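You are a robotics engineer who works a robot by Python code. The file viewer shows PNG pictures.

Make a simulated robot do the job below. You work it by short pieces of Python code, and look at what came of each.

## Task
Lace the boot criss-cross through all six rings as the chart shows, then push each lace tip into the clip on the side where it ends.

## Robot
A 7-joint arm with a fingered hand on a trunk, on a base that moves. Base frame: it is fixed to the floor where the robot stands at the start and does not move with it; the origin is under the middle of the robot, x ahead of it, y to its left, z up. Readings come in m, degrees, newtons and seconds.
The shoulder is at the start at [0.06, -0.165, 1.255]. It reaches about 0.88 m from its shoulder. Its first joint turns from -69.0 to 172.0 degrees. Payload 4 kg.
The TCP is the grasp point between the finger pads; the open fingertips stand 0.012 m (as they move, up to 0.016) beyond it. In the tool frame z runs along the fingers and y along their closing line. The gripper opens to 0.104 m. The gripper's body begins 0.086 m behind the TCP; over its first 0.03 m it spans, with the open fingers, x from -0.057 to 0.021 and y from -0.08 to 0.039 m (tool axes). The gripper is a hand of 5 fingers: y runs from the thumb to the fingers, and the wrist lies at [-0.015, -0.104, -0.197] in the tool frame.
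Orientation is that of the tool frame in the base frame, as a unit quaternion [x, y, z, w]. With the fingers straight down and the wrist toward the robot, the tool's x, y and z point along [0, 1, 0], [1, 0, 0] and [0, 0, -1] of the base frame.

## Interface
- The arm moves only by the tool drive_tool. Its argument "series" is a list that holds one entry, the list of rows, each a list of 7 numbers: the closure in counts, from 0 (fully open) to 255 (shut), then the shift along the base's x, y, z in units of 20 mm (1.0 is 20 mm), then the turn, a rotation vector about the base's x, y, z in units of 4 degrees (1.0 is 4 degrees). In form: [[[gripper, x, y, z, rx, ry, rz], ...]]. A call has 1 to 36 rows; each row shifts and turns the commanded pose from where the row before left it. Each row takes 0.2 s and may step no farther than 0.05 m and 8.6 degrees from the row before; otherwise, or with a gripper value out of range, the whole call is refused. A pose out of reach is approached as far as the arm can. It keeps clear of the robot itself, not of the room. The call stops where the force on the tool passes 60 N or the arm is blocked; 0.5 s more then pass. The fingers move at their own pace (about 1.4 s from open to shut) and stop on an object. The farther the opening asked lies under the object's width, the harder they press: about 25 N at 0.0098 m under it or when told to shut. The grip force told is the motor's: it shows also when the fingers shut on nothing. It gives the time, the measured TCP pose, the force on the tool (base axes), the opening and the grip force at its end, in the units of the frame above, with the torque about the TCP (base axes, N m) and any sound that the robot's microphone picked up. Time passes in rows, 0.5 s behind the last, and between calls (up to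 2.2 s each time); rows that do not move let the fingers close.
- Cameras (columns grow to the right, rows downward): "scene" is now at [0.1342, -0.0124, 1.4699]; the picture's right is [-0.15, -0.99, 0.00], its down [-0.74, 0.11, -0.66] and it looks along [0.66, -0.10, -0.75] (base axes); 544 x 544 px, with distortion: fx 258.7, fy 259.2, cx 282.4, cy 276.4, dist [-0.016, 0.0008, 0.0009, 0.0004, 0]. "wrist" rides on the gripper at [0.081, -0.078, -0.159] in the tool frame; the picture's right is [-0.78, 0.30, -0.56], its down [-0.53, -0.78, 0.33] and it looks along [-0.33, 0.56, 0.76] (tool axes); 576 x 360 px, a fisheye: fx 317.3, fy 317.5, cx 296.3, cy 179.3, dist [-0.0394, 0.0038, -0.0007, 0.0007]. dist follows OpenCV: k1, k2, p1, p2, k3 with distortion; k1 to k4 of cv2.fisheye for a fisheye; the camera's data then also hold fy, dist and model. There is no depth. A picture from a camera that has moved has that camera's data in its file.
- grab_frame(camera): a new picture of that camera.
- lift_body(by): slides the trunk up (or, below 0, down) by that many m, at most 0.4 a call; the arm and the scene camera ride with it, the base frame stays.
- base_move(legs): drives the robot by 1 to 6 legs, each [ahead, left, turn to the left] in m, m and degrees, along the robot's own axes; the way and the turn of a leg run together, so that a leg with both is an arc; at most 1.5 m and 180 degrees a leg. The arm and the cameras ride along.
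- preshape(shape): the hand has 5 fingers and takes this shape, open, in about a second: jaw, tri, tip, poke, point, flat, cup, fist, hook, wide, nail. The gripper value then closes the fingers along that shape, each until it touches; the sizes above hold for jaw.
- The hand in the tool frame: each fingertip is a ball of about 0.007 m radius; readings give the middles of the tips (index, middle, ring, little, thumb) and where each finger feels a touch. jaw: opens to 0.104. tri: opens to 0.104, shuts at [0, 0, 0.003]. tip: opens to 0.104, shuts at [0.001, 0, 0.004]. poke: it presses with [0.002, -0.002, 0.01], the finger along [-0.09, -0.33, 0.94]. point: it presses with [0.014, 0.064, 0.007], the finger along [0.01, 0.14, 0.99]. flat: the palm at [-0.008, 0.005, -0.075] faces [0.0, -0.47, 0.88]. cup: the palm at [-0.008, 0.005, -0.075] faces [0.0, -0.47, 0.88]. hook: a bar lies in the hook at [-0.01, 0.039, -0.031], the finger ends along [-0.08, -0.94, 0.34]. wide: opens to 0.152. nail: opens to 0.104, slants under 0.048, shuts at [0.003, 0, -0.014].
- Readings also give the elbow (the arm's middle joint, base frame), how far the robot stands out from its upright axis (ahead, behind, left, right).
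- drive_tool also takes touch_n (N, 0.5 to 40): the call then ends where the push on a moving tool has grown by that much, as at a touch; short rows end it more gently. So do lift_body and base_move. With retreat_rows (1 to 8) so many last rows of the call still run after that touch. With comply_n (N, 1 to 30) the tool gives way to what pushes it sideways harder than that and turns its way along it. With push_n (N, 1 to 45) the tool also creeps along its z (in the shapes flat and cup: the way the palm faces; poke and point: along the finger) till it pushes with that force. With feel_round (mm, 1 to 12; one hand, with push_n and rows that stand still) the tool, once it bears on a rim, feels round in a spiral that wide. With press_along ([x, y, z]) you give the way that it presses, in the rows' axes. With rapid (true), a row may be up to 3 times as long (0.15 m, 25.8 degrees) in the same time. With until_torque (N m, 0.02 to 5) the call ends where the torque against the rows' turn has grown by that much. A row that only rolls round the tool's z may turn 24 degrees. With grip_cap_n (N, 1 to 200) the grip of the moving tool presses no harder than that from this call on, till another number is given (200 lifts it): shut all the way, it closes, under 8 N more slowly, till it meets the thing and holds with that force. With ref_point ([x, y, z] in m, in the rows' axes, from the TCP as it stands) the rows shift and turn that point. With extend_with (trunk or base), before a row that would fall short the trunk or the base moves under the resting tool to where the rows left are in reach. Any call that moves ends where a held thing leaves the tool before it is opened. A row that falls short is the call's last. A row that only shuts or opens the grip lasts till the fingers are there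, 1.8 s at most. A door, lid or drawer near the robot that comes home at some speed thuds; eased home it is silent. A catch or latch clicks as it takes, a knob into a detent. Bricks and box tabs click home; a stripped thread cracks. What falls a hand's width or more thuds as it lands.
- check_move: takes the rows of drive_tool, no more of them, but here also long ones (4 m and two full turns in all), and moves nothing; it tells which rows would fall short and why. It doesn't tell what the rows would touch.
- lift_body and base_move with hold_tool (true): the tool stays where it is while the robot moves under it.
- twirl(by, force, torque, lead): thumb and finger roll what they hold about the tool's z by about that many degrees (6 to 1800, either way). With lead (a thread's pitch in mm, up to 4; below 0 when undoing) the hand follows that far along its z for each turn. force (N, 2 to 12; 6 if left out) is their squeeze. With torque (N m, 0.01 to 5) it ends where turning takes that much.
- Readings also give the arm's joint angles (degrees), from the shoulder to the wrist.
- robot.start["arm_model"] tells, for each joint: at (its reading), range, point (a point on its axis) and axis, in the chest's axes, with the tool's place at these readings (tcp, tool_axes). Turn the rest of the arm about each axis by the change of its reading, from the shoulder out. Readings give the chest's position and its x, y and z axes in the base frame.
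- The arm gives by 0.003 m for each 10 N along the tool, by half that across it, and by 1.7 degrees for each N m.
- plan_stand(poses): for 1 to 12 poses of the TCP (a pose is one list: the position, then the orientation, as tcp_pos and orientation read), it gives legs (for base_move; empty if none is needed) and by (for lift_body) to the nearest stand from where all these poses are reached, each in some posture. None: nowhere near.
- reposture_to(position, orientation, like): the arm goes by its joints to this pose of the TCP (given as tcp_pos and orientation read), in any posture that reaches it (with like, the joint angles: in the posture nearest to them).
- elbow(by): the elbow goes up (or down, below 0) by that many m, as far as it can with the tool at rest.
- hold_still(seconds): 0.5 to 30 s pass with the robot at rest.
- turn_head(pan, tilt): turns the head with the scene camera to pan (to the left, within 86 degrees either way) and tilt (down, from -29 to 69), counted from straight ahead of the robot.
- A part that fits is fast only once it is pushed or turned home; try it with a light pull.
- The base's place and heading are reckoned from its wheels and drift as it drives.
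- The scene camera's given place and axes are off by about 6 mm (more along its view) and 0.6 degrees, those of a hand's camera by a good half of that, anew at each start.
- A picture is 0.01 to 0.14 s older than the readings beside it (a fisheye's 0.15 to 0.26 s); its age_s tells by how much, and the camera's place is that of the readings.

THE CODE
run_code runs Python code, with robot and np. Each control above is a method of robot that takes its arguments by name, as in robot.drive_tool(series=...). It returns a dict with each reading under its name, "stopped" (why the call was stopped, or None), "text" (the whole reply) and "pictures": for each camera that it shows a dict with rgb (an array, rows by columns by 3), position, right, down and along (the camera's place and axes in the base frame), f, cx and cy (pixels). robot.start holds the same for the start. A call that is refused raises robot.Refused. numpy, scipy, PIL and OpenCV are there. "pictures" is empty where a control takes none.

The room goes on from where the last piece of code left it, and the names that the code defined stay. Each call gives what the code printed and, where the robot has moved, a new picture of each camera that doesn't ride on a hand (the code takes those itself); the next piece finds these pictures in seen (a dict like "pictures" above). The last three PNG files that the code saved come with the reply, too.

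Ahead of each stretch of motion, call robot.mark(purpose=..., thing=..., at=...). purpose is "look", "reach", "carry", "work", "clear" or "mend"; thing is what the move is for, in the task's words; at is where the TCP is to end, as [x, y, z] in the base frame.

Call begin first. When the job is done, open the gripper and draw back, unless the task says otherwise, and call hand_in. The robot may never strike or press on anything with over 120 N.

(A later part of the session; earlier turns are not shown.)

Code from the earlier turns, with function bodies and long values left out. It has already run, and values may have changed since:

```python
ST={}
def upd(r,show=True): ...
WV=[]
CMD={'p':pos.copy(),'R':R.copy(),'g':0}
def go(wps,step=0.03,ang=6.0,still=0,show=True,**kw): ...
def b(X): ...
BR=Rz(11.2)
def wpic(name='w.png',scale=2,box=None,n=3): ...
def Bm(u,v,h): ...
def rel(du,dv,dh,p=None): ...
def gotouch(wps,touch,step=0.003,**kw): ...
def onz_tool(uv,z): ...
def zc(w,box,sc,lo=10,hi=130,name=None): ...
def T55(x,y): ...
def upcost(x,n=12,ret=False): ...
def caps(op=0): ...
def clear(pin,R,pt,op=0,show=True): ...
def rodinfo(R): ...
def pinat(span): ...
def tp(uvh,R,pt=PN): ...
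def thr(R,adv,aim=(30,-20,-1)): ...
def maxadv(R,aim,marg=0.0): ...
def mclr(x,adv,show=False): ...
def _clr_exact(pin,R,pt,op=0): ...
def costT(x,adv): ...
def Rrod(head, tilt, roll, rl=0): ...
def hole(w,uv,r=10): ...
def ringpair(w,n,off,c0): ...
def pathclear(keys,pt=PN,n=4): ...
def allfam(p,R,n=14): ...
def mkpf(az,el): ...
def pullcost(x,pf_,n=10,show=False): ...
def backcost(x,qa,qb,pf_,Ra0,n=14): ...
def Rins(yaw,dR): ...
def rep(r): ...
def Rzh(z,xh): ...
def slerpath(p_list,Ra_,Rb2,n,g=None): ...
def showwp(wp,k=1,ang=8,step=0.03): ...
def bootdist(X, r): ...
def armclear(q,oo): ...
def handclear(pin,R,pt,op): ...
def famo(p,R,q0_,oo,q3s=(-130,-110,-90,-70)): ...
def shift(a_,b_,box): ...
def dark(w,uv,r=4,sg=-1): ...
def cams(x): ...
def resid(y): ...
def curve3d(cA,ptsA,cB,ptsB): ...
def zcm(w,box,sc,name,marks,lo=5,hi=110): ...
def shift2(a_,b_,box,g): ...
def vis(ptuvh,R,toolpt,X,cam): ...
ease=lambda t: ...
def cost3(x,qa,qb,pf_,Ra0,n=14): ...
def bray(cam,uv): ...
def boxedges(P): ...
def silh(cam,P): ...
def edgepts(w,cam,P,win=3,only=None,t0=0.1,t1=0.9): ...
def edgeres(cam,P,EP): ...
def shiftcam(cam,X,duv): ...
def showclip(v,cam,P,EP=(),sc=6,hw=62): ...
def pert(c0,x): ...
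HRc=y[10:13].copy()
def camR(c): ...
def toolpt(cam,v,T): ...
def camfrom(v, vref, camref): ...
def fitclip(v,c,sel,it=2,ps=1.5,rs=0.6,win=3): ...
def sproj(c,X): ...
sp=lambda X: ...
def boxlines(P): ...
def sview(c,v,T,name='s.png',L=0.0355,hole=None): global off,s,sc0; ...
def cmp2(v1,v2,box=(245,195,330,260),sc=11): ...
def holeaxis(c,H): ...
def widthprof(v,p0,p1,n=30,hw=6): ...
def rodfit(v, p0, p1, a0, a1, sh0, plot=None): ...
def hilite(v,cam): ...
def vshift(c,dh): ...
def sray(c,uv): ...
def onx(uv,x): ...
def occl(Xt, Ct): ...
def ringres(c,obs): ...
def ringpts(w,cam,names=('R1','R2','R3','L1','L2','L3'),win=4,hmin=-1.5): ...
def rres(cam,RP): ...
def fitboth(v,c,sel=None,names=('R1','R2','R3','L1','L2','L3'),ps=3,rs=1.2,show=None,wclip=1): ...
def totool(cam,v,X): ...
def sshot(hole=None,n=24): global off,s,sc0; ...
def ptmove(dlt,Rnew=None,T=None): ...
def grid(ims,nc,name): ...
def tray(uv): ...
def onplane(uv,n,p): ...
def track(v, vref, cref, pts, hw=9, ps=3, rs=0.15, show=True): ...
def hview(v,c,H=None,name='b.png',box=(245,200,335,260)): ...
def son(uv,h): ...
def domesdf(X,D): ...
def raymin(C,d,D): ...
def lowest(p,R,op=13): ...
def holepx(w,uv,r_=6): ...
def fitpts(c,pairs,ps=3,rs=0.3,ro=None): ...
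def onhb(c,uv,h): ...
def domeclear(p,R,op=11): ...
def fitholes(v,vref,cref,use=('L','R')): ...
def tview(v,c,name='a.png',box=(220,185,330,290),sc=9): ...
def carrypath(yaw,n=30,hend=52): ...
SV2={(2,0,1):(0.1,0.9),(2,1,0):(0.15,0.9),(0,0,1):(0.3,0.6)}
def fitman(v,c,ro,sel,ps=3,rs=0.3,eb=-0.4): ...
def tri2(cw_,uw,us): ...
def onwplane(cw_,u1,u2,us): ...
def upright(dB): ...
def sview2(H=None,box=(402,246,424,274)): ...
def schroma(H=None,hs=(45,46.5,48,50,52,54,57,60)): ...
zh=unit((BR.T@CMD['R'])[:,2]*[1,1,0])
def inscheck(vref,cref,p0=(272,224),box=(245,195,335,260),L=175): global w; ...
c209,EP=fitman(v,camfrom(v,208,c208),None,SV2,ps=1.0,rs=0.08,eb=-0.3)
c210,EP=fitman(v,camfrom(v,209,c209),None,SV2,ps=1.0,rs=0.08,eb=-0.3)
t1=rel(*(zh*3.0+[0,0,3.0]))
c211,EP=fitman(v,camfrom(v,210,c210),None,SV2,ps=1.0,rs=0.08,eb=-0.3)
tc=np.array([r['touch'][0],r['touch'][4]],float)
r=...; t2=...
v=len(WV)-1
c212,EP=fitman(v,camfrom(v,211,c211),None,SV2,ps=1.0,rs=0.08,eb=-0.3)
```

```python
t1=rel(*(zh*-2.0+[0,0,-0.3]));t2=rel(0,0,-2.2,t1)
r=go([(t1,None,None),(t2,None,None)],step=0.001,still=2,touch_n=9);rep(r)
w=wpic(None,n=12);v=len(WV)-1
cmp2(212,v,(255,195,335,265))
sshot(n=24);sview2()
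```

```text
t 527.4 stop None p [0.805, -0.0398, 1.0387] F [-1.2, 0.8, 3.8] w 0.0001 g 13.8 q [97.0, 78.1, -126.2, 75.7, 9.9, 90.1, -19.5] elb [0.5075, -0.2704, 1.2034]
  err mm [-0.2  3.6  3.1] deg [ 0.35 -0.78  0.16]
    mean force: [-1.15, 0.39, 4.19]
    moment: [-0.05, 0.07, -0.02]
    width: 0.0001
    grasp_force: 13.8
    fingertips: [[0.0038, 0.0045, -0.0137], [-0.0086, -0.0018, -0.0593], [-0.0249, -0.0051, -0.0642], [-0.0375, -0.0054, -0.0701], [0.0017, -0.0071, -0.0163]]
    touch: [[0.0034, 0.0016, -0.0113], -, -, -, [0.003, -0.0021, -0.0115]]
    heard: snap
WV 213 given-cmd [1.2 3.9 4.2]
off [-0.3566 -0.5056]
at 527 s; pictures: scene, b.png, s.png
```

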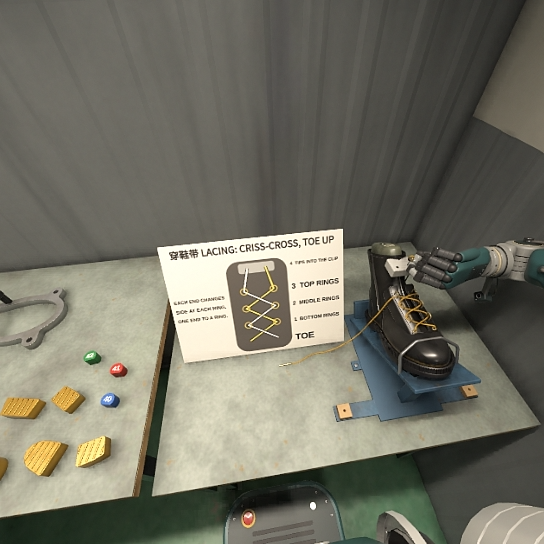

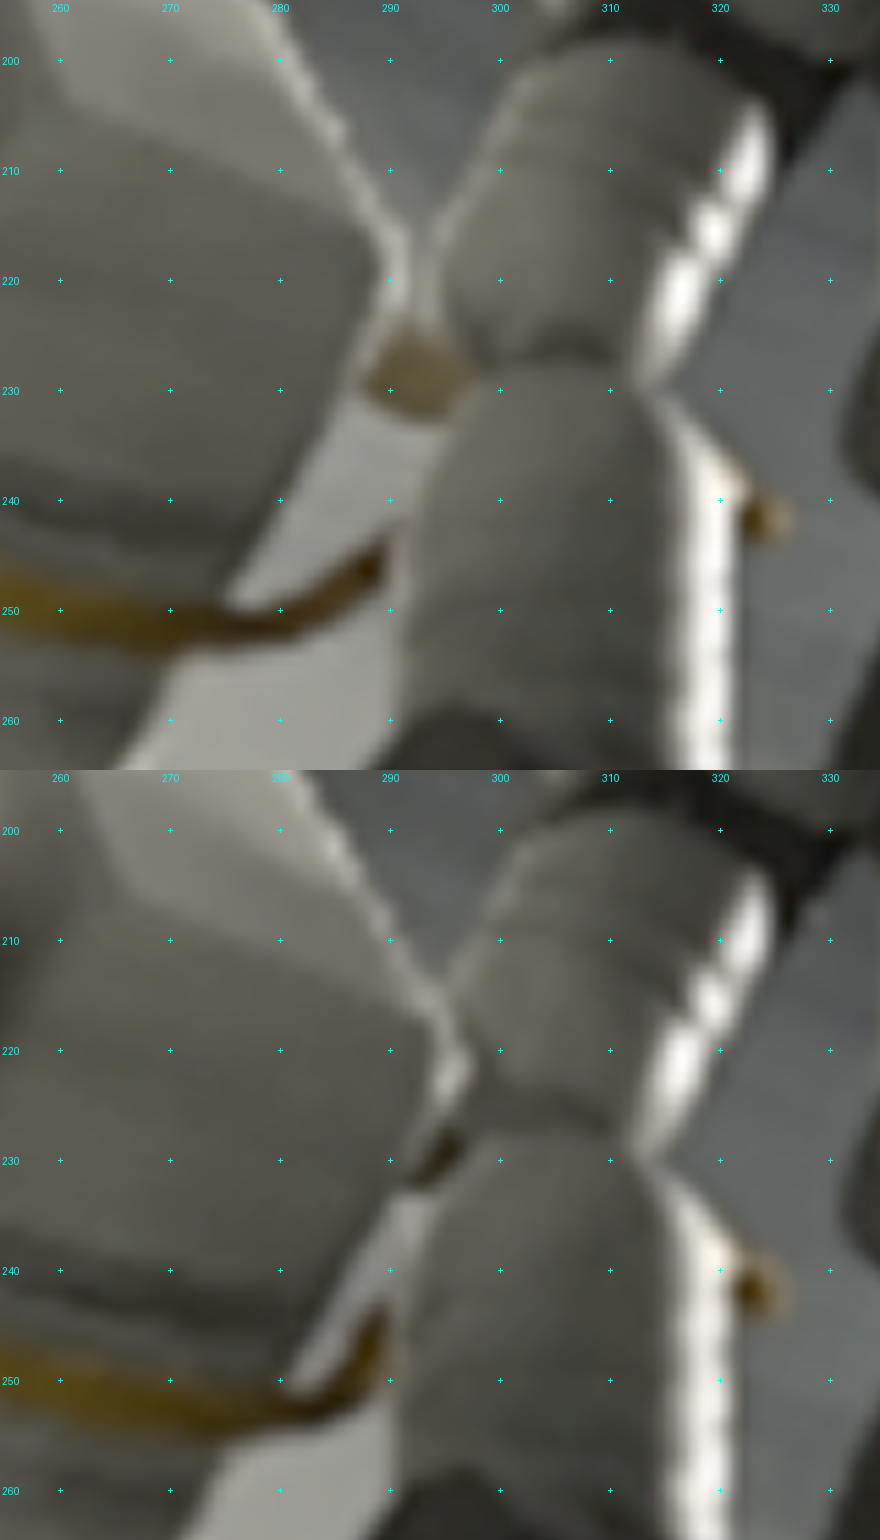

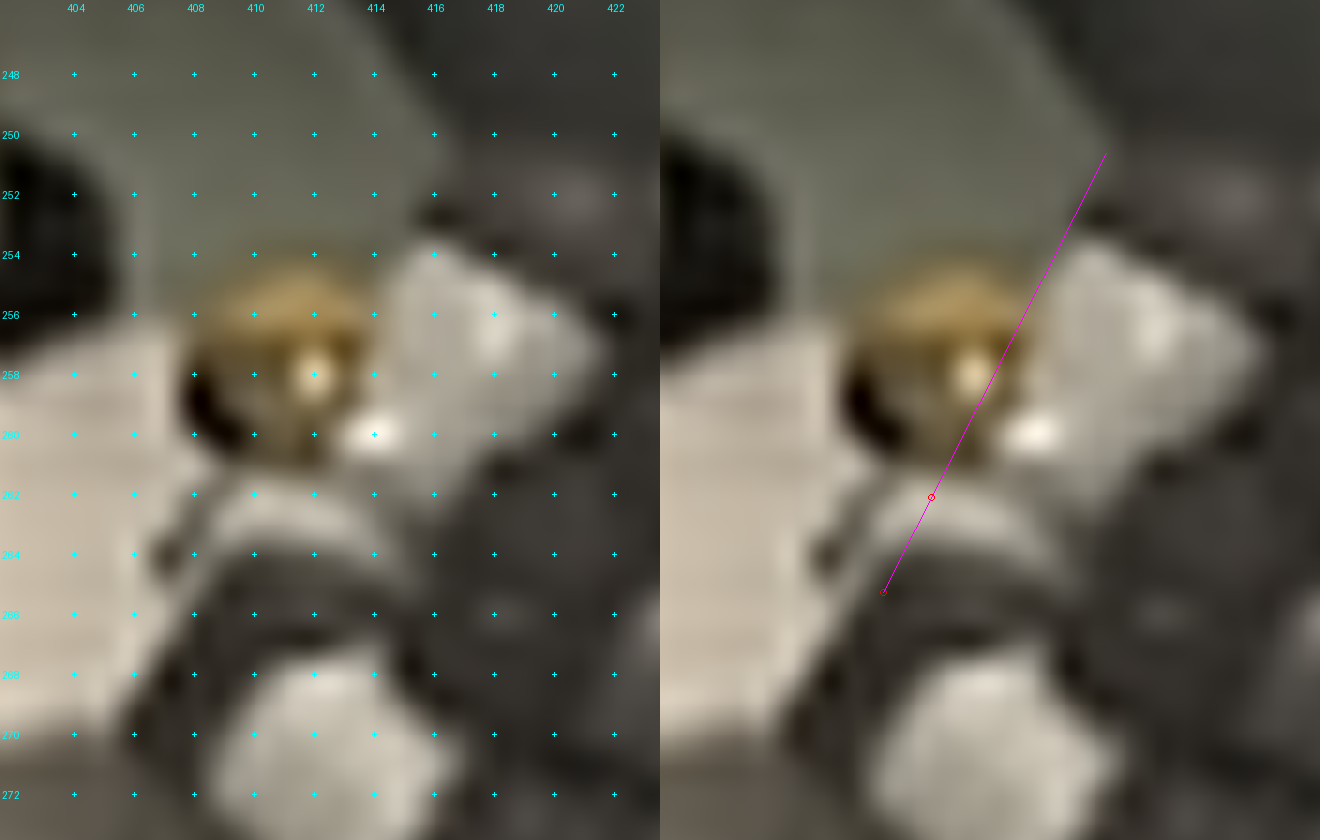

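```python
t1=rel(-0.3,0.5,2.8)
robot.mark(purpose='work',thing='light pull on right lace tip in the clip',at=t1.tolist())
r=go([(t1,None,None)],step=0.001,still=3);rep(r)
```

```text
t 528.7 stop None p [0.8048, -0.0397, 1.0397] F [0.6, 0.3, -0.1] w 0.0001 g 14.1 q [97.3, 78.6, -126.0, 76.3, 9.5, 89.8, -19.2] elb [0.5073, -0.2714, 1.2086]
  err mm [-0.1  3.3  1.3] deg [ 0.05 -0.75  0.11]
    mean force: [0.62, 0.28, 0.12]
    moment: [0.06, -0.03, 0.01]
    width: 0.0001
    grasp_force: 14.1
    fingertips: [[0.0038, 0.0045, -0.0137], [-0.0086, -0.0018, -0.0593], [-0.0249, -0.0051, -0.0642], [-0.0375, -0.0054, -0.0701], [0.0012, -0.0063, -0.0159]]
    touch: [[0.0017, 0.0001, -0.0116], -, -, -, [0.004, -0.0029, -0.0114]]
at 529 s; pictures: scene
```

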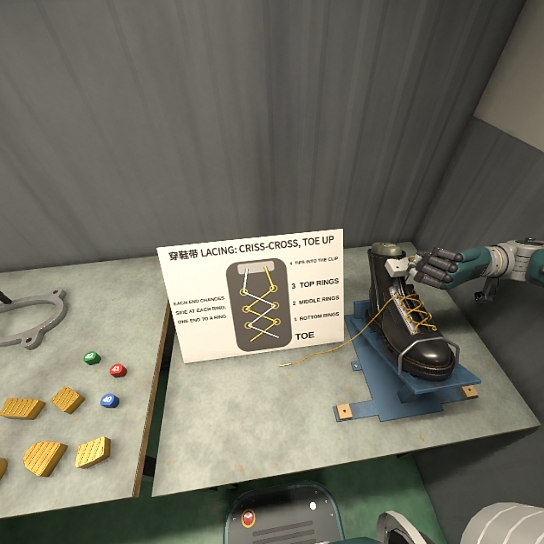

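```python
r=go([(rel(0,0,1.0),None,None)],step=0.001,still=3);rep(r)
w=wpic(None,n=8);v=len(WV)-1
cmp2(213,v,(255,195,335,265))
```

```text
t 530.1 stop None p [0.8054, -0.0406, 1.0393] F [1.2, 0.4, 0.0] w 0.0001 g 14.1 q [97.4, 78.7, -125.9, 76.5, 9.4, 89.7, -19.1] elb [0.5079, -0.2732, 1.205]
  err mm [ 0.5  2.4 -0.1] deg [ 0.23 -0.93 -0.01]
    mean force: [0.99, -0.28, -0.02]
    moment: [0.04, -0.08, 0.0]
    width: 0.0001
    grasp_force: 14.1
    fingertips: [[0.0038, 0.0045, -0.0137], [-0.0086, -0.0018, -0.0593], [-0.0249, -0.0051, -0.0642], [-0.0375, -0.0054, -0.0701], [0.0012, -0.0063, -0.0159]]
    touch: [[0.0021, 0.0002, -0.0109], -, -, -, [0.0043, -0.0029, -0.0112]]
WV 214 given-cmd [0.9 2.6 1.3]
at 530 s; pictures: scene, b.png
```

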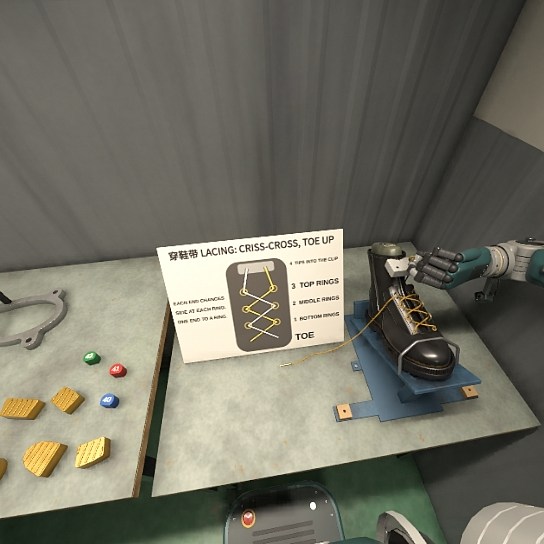

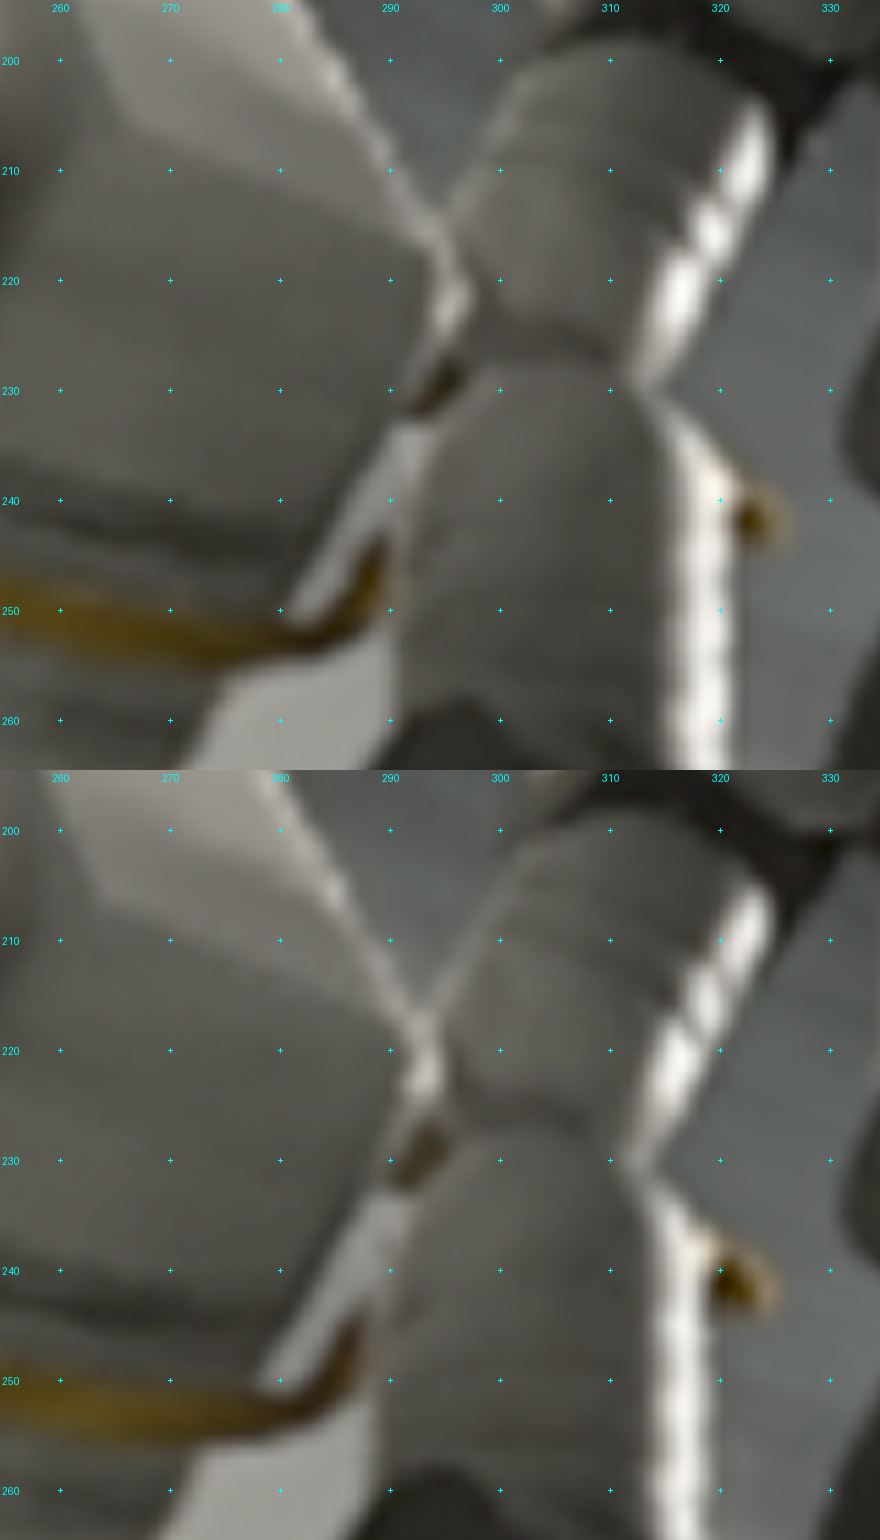

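```python
r=go([(rel(0.2,0,1.3),None,None)],step=0.001,still=3);rep(r)
w=wpic(None,n=8);v=len(WV)-1
cmp2(214,v,(255,195,335,265))
```

```text
t 531.2 stop None p [0.8044, -0.0408, 1.0421] F [1.7, 0.4, 0.7] w 0.0001 g 13.7 q [97.6, 78.9, -125.8, 76.7, 9.2, 89.7, -18.8] elb [0.5079, -0.2744, 1.2061]
  err mm [-0.6  2.1  1.4] deg [ 0.23 -0.93 -0.01]
    mean force: [1.31, -0.07, -0.36]
    moment: [0.04, -0.05, 0.02]
    width: 0.0001
    grasp_force: 13.7
    fingertips: [[0.0038, 0.0045, -0.0137], [-0.0086, -0.0018, -0.0593], [-0.0249, -0.0051, -0.0642], [-0.0375, -0.0054, -0.0701], [0.0018, -0.0082, -0.0164]]
    touch: [[0.0023, 0.0001, -0.011], -, -, -, [0.0037, -0.0027, -0.0107]]
WV 215 given-cmd [-0.3  3.   1.2]
at 531 s; pictures: scene, b.png
```

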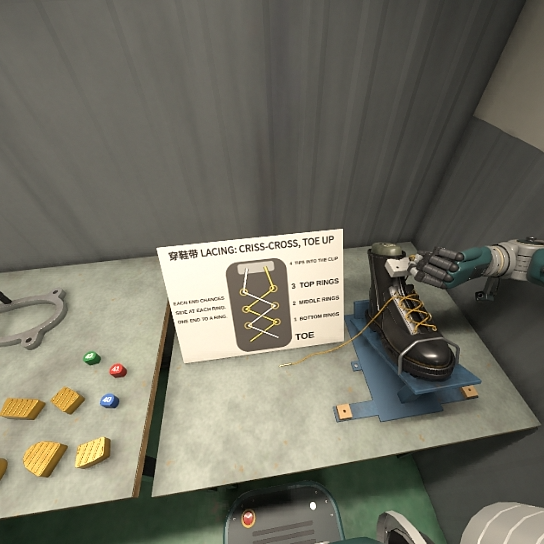

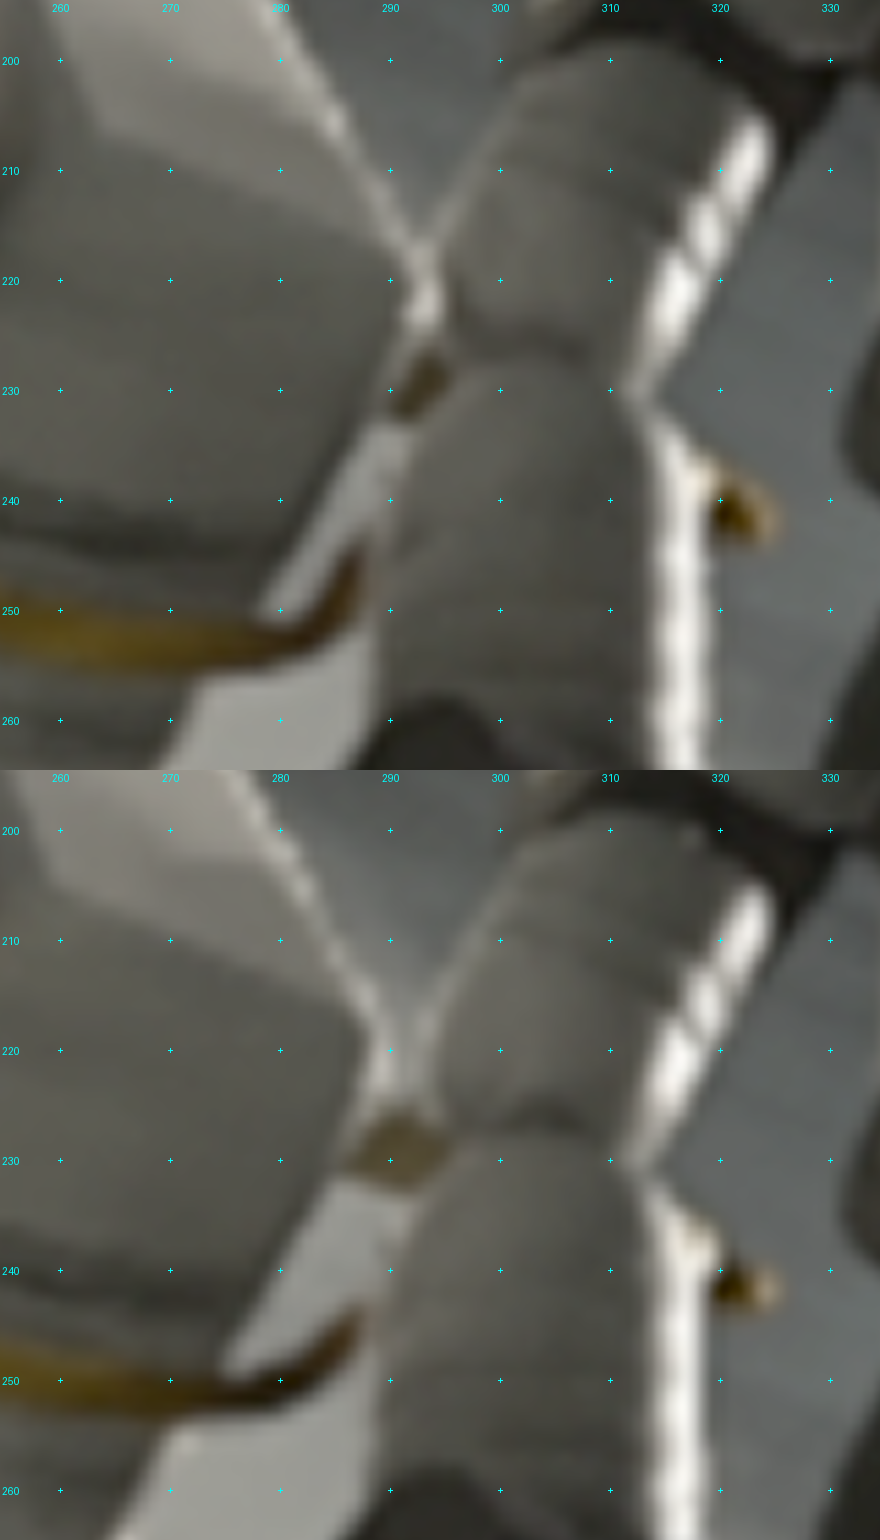

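```python
r=go([(rel(0.4,0,1.0),None,None)],step=0.001,still=4);rep(r)
w=wpic(None,n=8);v=len(WV)-1
cmp2(215,v,(255,195,335,265))
```

```text
t 532.5 stop None p [0.8044, -0.0408, 1.0425] F [2.9, -0.3, 0.4] w 0.0001 g 13.5 q [97.7, 79.0, -125.7, 76.7, 9.2, 89.7, -18.7] elb [0.5079, -0.2744, 1.2061]
  err mm [-1.   2.   0.8] deg [ 0.23 -0.93 -0.01]
    mean force: [1.59, -0.19, -0.25]
    moment: [0.05, -0.04, 0.02]
    width: 0.0001
    grasp_force: 13.5
    fingertips: [[0.0038, 0.0045, -0.0137], [-0.0086, -0.0018, -0.0593], [-0.0249, -0.0051, -0.0642], [-0.0375, -0.0054, -0.0701], [0.0018, -0.0082, -0.0164]]
    touch: [[0.0023, 0.0, -0.0112], -, -, -, [0.0043, -0.003, -0.0118]]
WV 216 given-cmd [-0.8  3.   0.6]
at 533 s; pictures: scene, b.png
```

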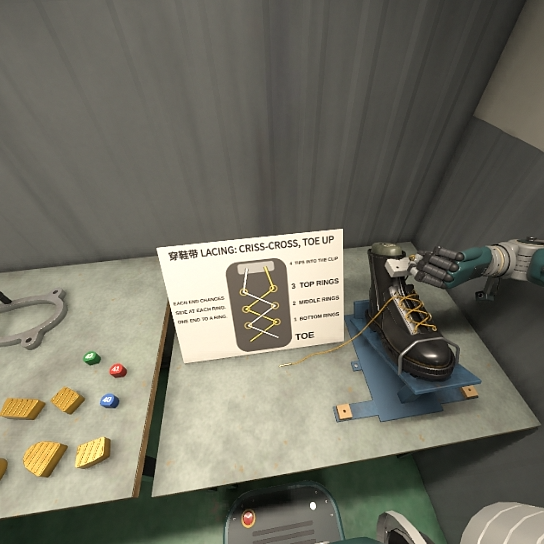

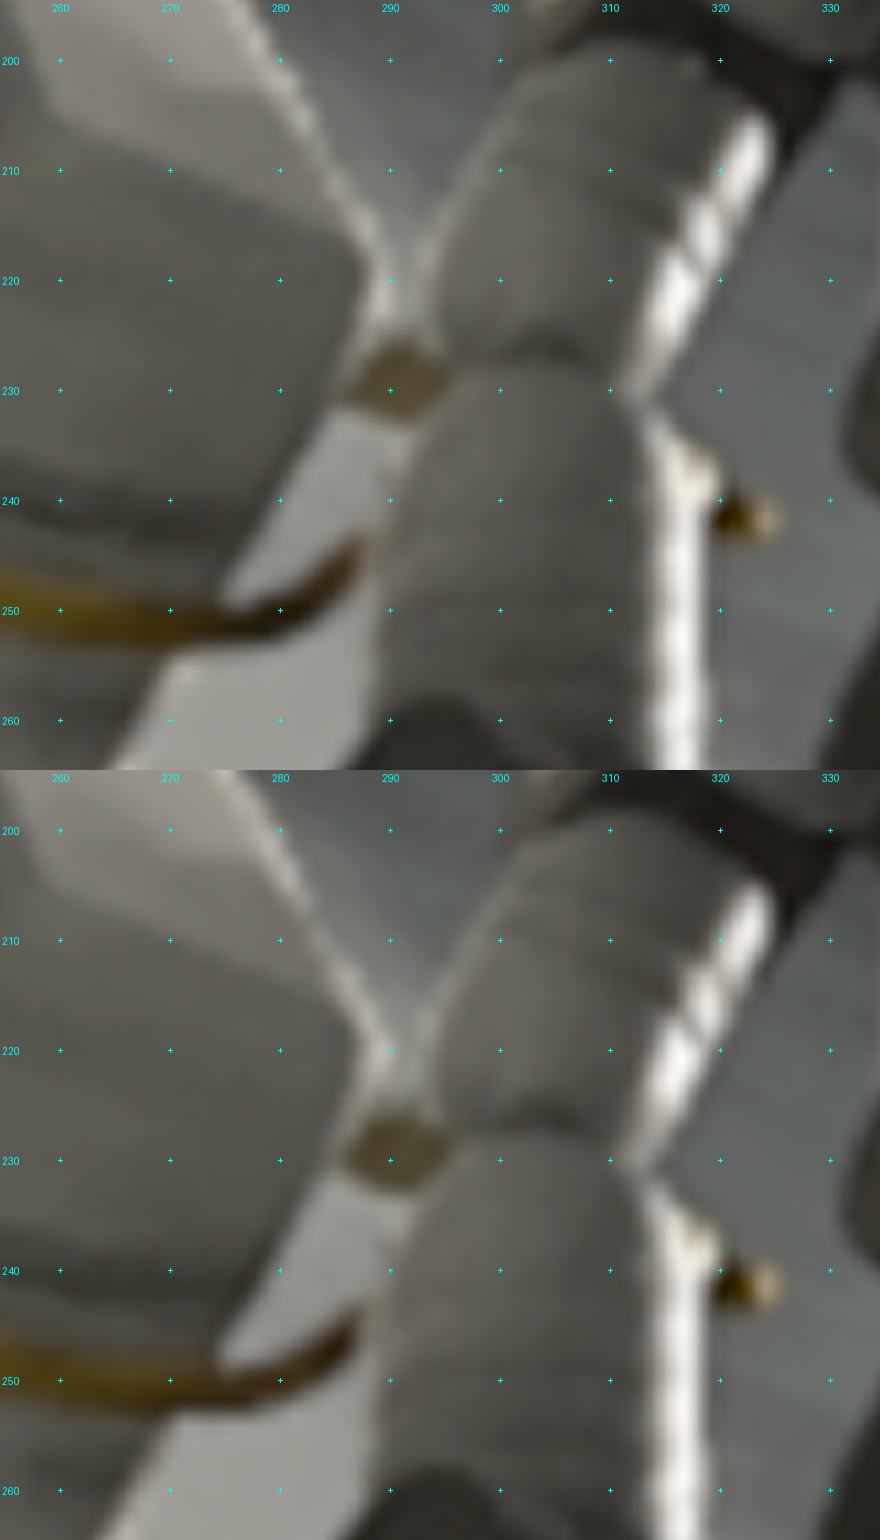

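```python
t1=rel(1.0,-0.3,-1.5);t2=rel(0,0,-3.3,t1)
robot.mark(purpose='work',thing='press right lace tip home in the clip',at=rel(0,0,-7,t1).tolist())
r=go([(t1,None,None),(t2,None,None)],step=0.001,still=3,touch_n=10);rep(r)
w=wpic(None,n=8);v=len(WV)-1
cmp2(213,v,(255,195,335,265))
```

```text
t 534.5 stop None p [0.8044, -0.0399, 1.0404] F [-1.2, -0.3, 4.6] w 0.0001 g 13.7 q [97.0, 78.2, -125.7, 75.8, 9.7, 90.0, -19.0] elb [0.512, -0.2705, 1.2082]
  err mm [-2.1  3.   3.5] deg [ 0.27 -0.81  0.1 ]
    mean force: [-1.43, -0.38, 4.78]
    moment: [-0.08, 0.01, -0.02]
    width: 0.0001
    grasp_force: 13.7
    fingertips: [[0.0038, 0.0045, -0.0137], [-0.0086, -0.0018, -0.0593], [-0.0249, -0.0051, -0.0642], [-0.0375, -0.0054, -0.0701], [0.001, -0.0067, -0.0161]]
    touch: [[0.0028, 0.001, -0.011], -, -, -, [0.0034, -0.0013, -0.0123]]
WV 217 given-cmd [-0.6  3.9  4.6]
at 535 s; pictures: scene, b.png
```

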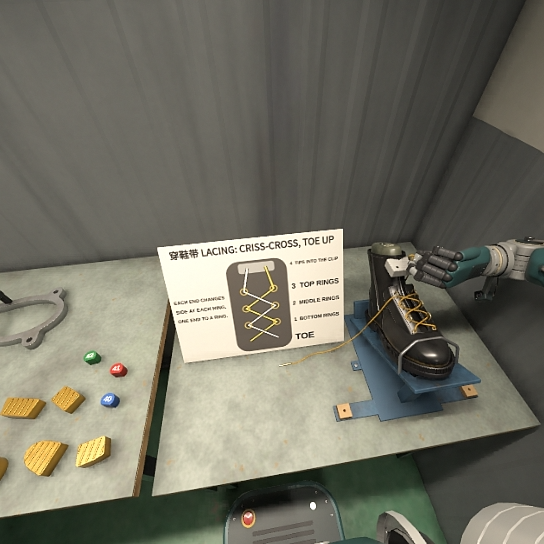

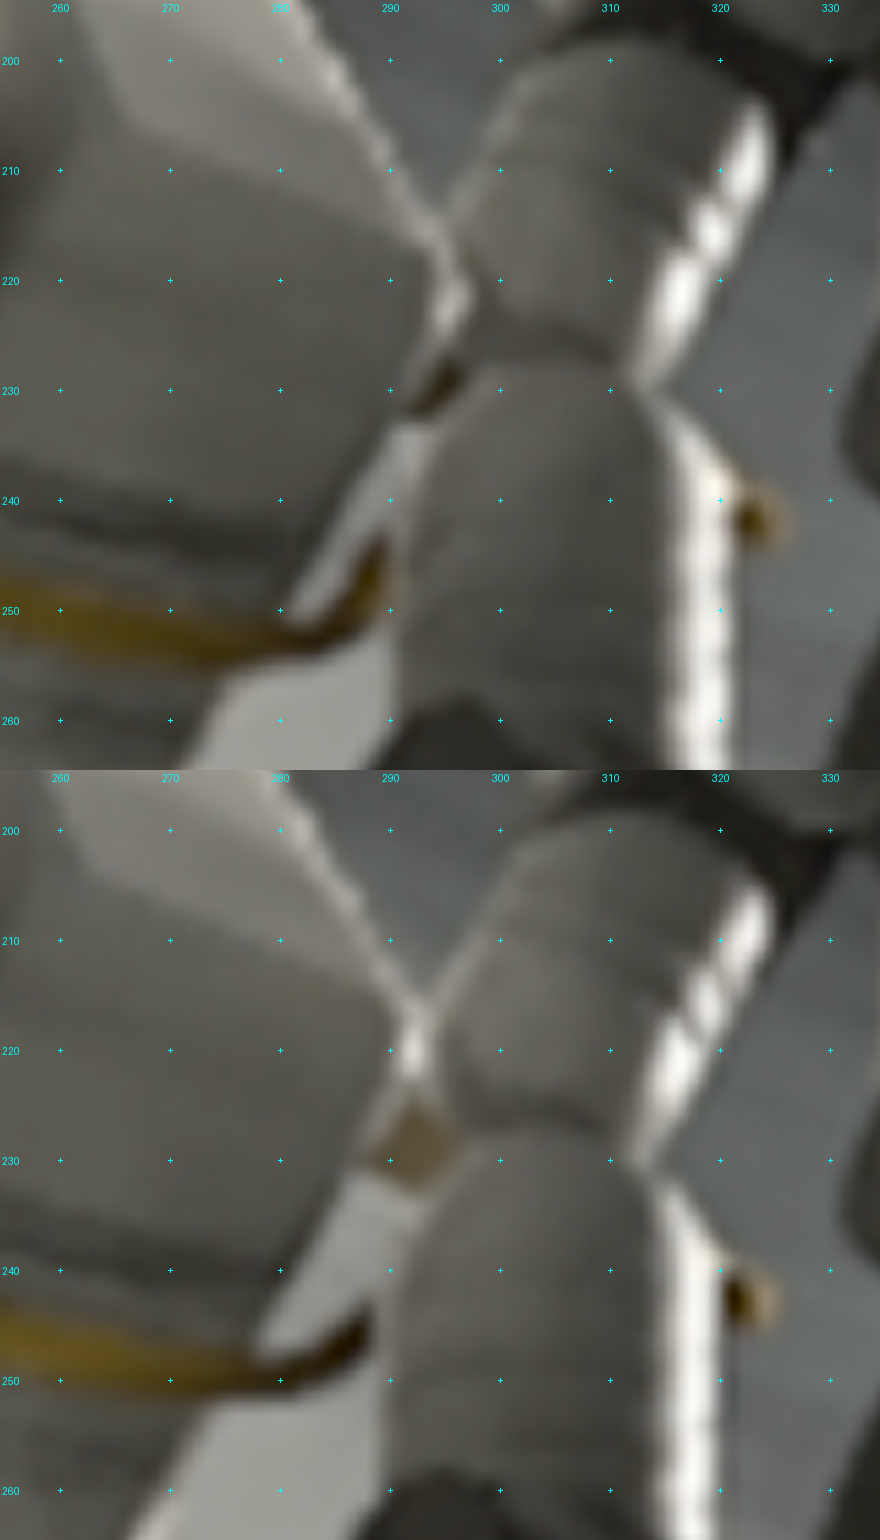

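```python
print(BR.round(3)); print(b(ST['p']), b(CMD['p']))
tgt=rel(-0.8,0,-3.2)
robot.mark(purpose="work",thing="right lace tip into its clip",at=[float(x) for x in tgt])
r=go([(rel(-0.8,0,-0.4),CMD['R'],255,0.001),(tgt,CMD['R'],255,0.0008)],still=3,grip_cap_n=14)
rep(r); print(r['text'])
v=wpic('w.png'); cmp2(213,len(WV)-1,(255,195,335,265))
```

```text
[[ 0.981 -0.194  0.   ]
 [ 0.194  0.981  0.   ]
 [ 0.     0.     1.   ]]
[76.3369 -1.8516 53.7778] [77.7854 -5.2466 50.2657]
t 536.2 stop None p [0.8049, -0.0418, 1.038] F [-1.3, -1.0, 4.6] w 0.0001 g 13.9 q [96.5, 78.0, -125.7, 75.6, 9.9, 90.1, -19.5] elb [0.5091, -0.2709, 1.2031]
  err mm [-0.8  1.3  4.3] deg [ 0.27 -0.81  0.1 ]
    mean force: [-1.01, -0.33, 4.64]
    moment: [-0.04, 0.04, 0.02]
    width: 0.0001
    grasp_force: 13.9
    fingertips: [[0.0038, 0.0045, -0.0137], [-0.0086, -0.0018, -0.0593], [-0.0249, -0.0051, -0.0642], [-0.0375, -0.0054, -0.0701], [0.001, -0.0067, -0.0161]]
    touch: [[0.0032, 0.001, -0.0114], -, -, -, [0.003, -0.0021, -0.012]]
time_s: 536.2
tcp_pos: [0.8049, -0.0418, 1.038]
orientation: [-0.324, 0.659, 0.373, 0.567]
contact_force: [-1.3, -1.0, 4.6]
mean force: [-1.01, -0.33, 4.64]
moment: [-0.04, 0.04, 0.02]
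width: 0.0001
grasp_force: 13.9
shape: nail
fingertips: [[0.0038, 0.0045, -0.0137], [-0.0086, -0.0018, -0.0593], [-0.0249, -0.0051, -0.0642], [-0.0375, -0.0054, -0.0701], [0.001, -0.0067, -0.0161]]
touch: [[0.0032, 0.001, -0.0114], -, -, -, [0.003, -0.0021, -0.012]]
joint angles: [96.5, 78.0, -125.7, 75.6, 9.9, 90.1, -19.5]
elbow: [0.5091, -0.2709, 1.2031]
joints allow a turn about the tool's z of: [310.0, -170.0]
trunk travel left (down, up): [-0.701, 0.209]
robot x, y, heading: [0.268, 0.1849, 11.2]
stands out: [0.501, 0.24, 0.24, 0.586]
chest position: [0.2682, 0.1794, 1.2073]
chest axes: [[0.9799, 0.1995, -0.0009], [-0.1995, 0.9799, 0.0039], [0.0016, -0.0036, 1.0]]
head pan, tilt: [-8.5, 48.3]
WV 218 given-cmd [-0.9  3.8  4.8]
at 536 s; pictures: scene, w.png, b.png
```

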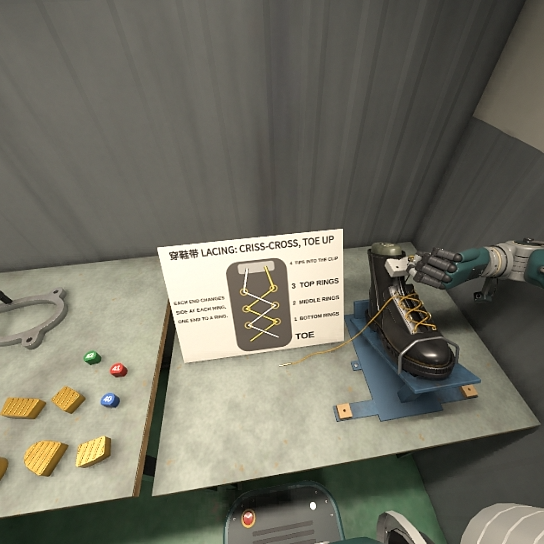

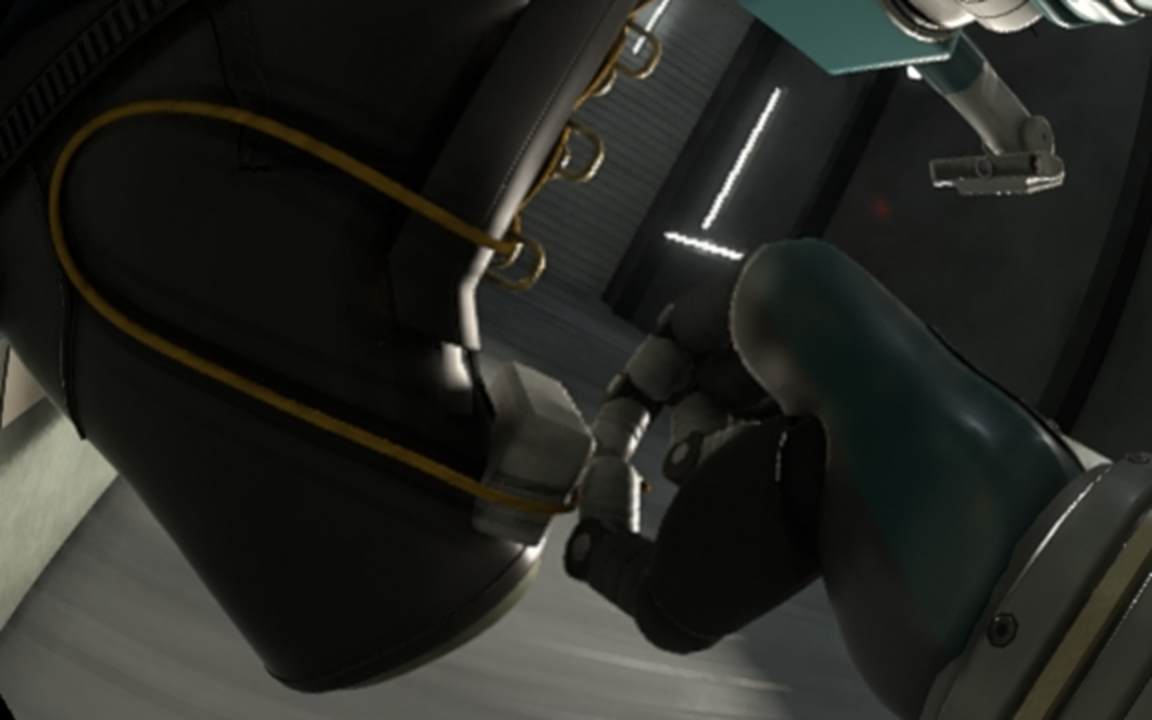

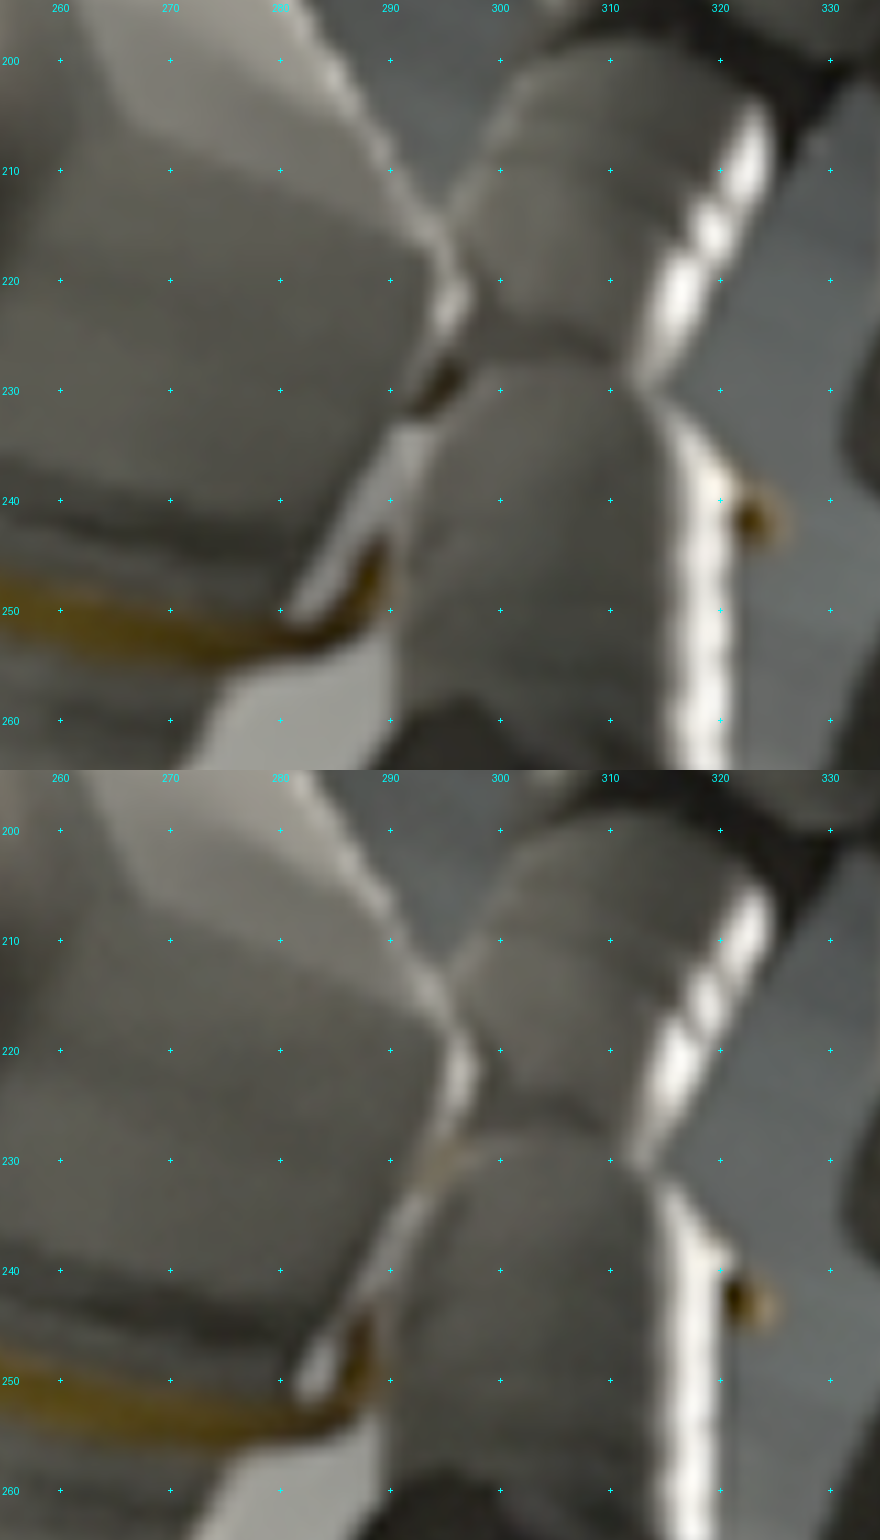

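```python
tgt=rel(-0.4,0,-2.0)
robot.mark(purpose="work",thing="right lace tip into its clip",at=[float(x) for x in tgt])
r=go([(tgt,CMD['R'],255,0.0005)],still=3,grip_cap_n=14)
rep(r)
v=wpic('w.png'); cmp2(218,len(WV)-1,(255,195,335,265))
```

```text
t 537.9 stop None p [0.8048, -0.0401, 1.0367] F [-1.8, -0.7, 7.2] w 0.0001 g 13.8 q [96.1, 77.9, -125.6, 75.4, 10.0, 90.3, -19.9] elb [0.5115, -0.2707, 1.2052]
  err mm [-0.5  3.1  5. ] deg [ 0.3  -0.88 -0.09]
    mean force: [-1.1, -0.51, 7.82]
    moment: [-0.07, 0.04, -0.01]
    width: 0.0001
    grasp_force: 13.8
    fingertips: [[0.0038, 0.0045, -0.0137], [-0.0086, -0.0018, -0.0593], [-0.0249, -0.0051, -0.0642], [-0.0375, -0.0054, -0.0701], [0.001, -0.0067, -0.0161]]
    touch: [[0.0029, 0.0009, -0.0102], -, -, -, [0.003, -0.0035, -0.0104]]
WV 219 given-cmd [0.7 2.8 4.3]
at 538 s; pictures: scene, w.png, b.png
```

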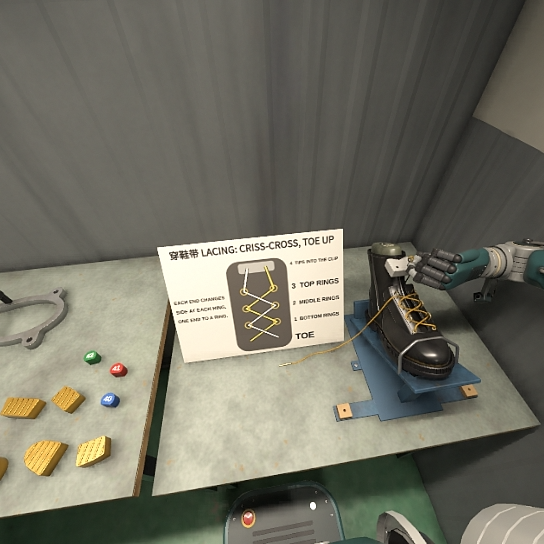

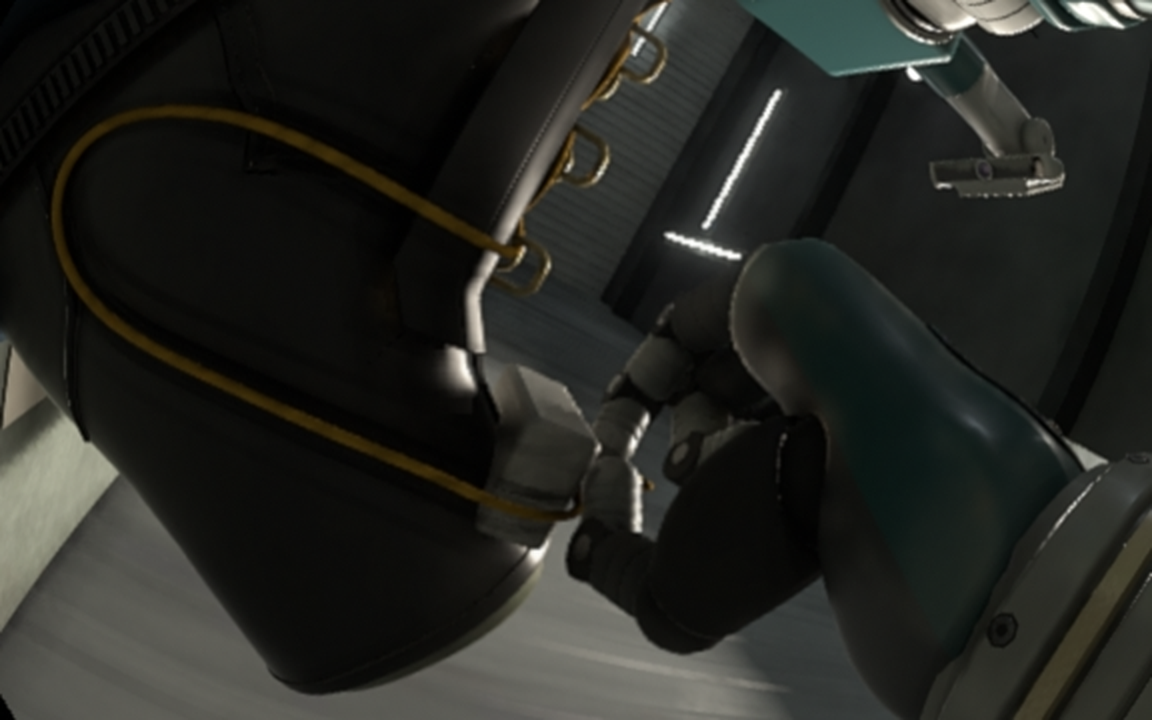

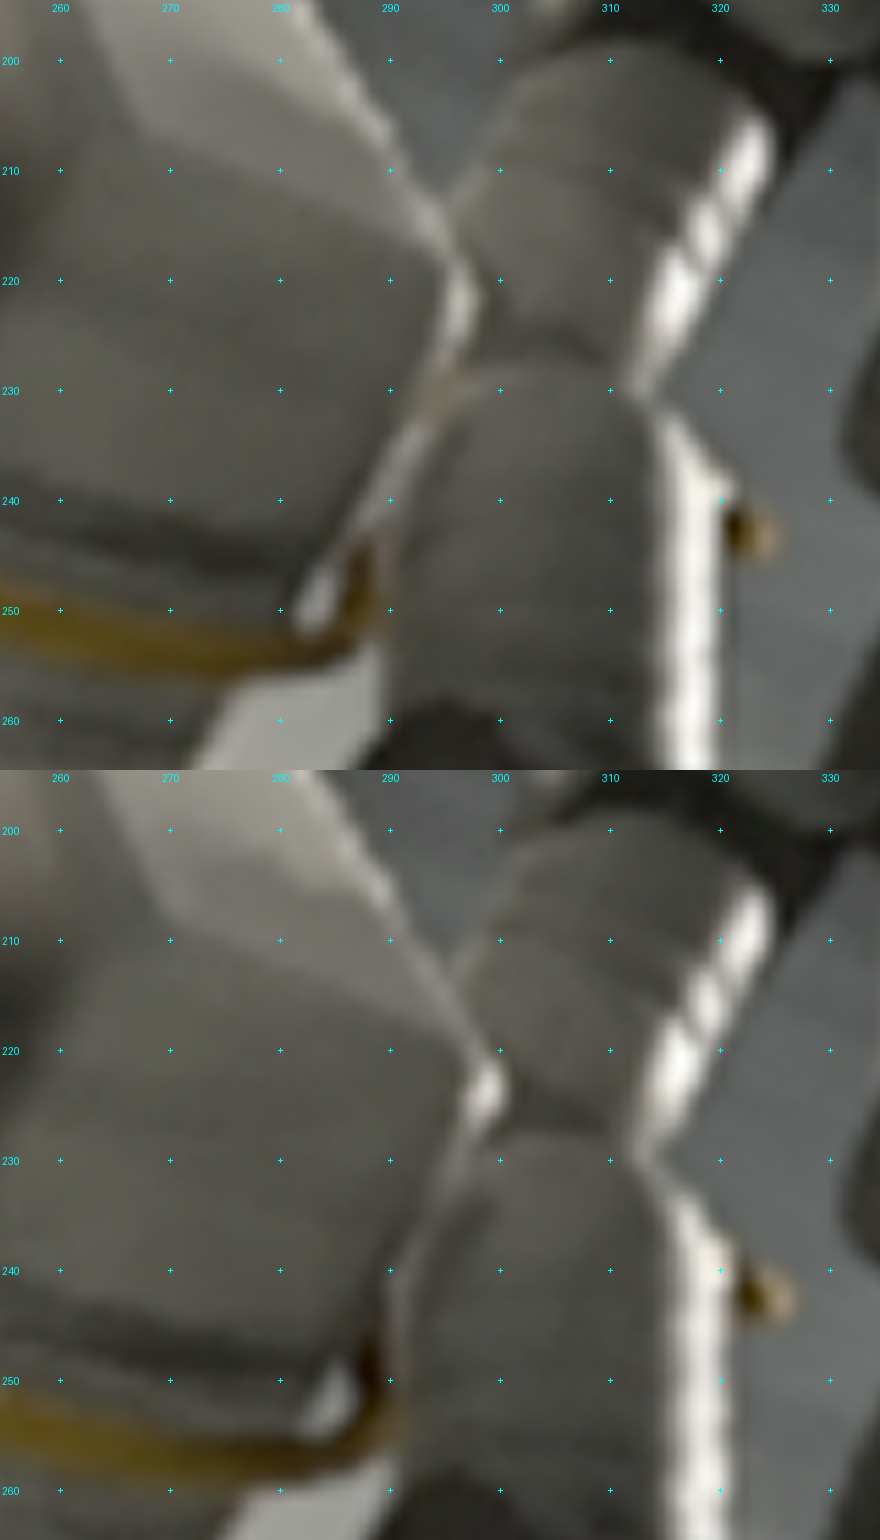

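```python
tgt=rel(-0.5,0,9.0)
robot.mark(purpose="work",thing="right lace tip: light pull to check the clip",at=[float(x) for x in tgt])
r=gotouch([(tgt,CMD['R'],255,0.0006)],9.8,grip_cap_n=14)
rep(r);print(r['stopped'])
r=upd(robot.hold_still(seconds=0.6));rep(r)
v=wpic('w.png'); cmp2(219,len(WV)-1,(255,195,335,265))
```

```text
t 541.3 stop None p [0.8045, -0.04, 1.0419] F [1.6, -0.3, -0.5] w 0.0001 g 14.3 q [97.0, 79.0, -125.0, 76.6, 9.1, 89.7, -18.7] elb [0.5051, -0.2735, 1.204]
    moment: [0.07, -0.07, 0.0]
    width: 0.0001
    grasp_force: 14.3
    fingertips: [[0.0038, 0.0045, -0.0137], [-0.0086, -0.0018, -0.0593], [-0.0249, -0.0051, -0.0642], [-0.0375, -0.0054, -0.0701], [0.002, -0.008, -0.0158]]
    touch: [[0.0018, 0.001, -0.0116], -, -, -, [0.0036, -0.0028, -0.0114]]
None
t 541.9 stop None p [0.8045, -0.04, 1.0421] F [1.1, 0.0, 0.7] w 0.0001 g 14.3 q [97.0, 79.0, -125.0, 76.6, 9.1, 89.7, -18.7] elb [0.5051, -0.2735, 1.204]
    mean force: [1.55, -0.35, 0.29]
    moment: [0.04, -0.02, 0.01]
    width: 0.0001
    grasp_force: 14.3
    fingertips: [[0.0038, 0.0045, -0.0137], [-0.0086, -0.0018, -0.0593], [-0.0249, -0.0051, -0.0642], [-0.0375, -0.0054, -0.0701], [0.002, -0.008, -0.0158]]
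    touch: [[0.0018, -0.001, -0.0113], -, -, -, [0.0041, -0.0029, -0.0106]]
WV 220 given-cmd [1.1 3.2 2.1]
at 542 s; pictures: scene, w.png, b.png
```

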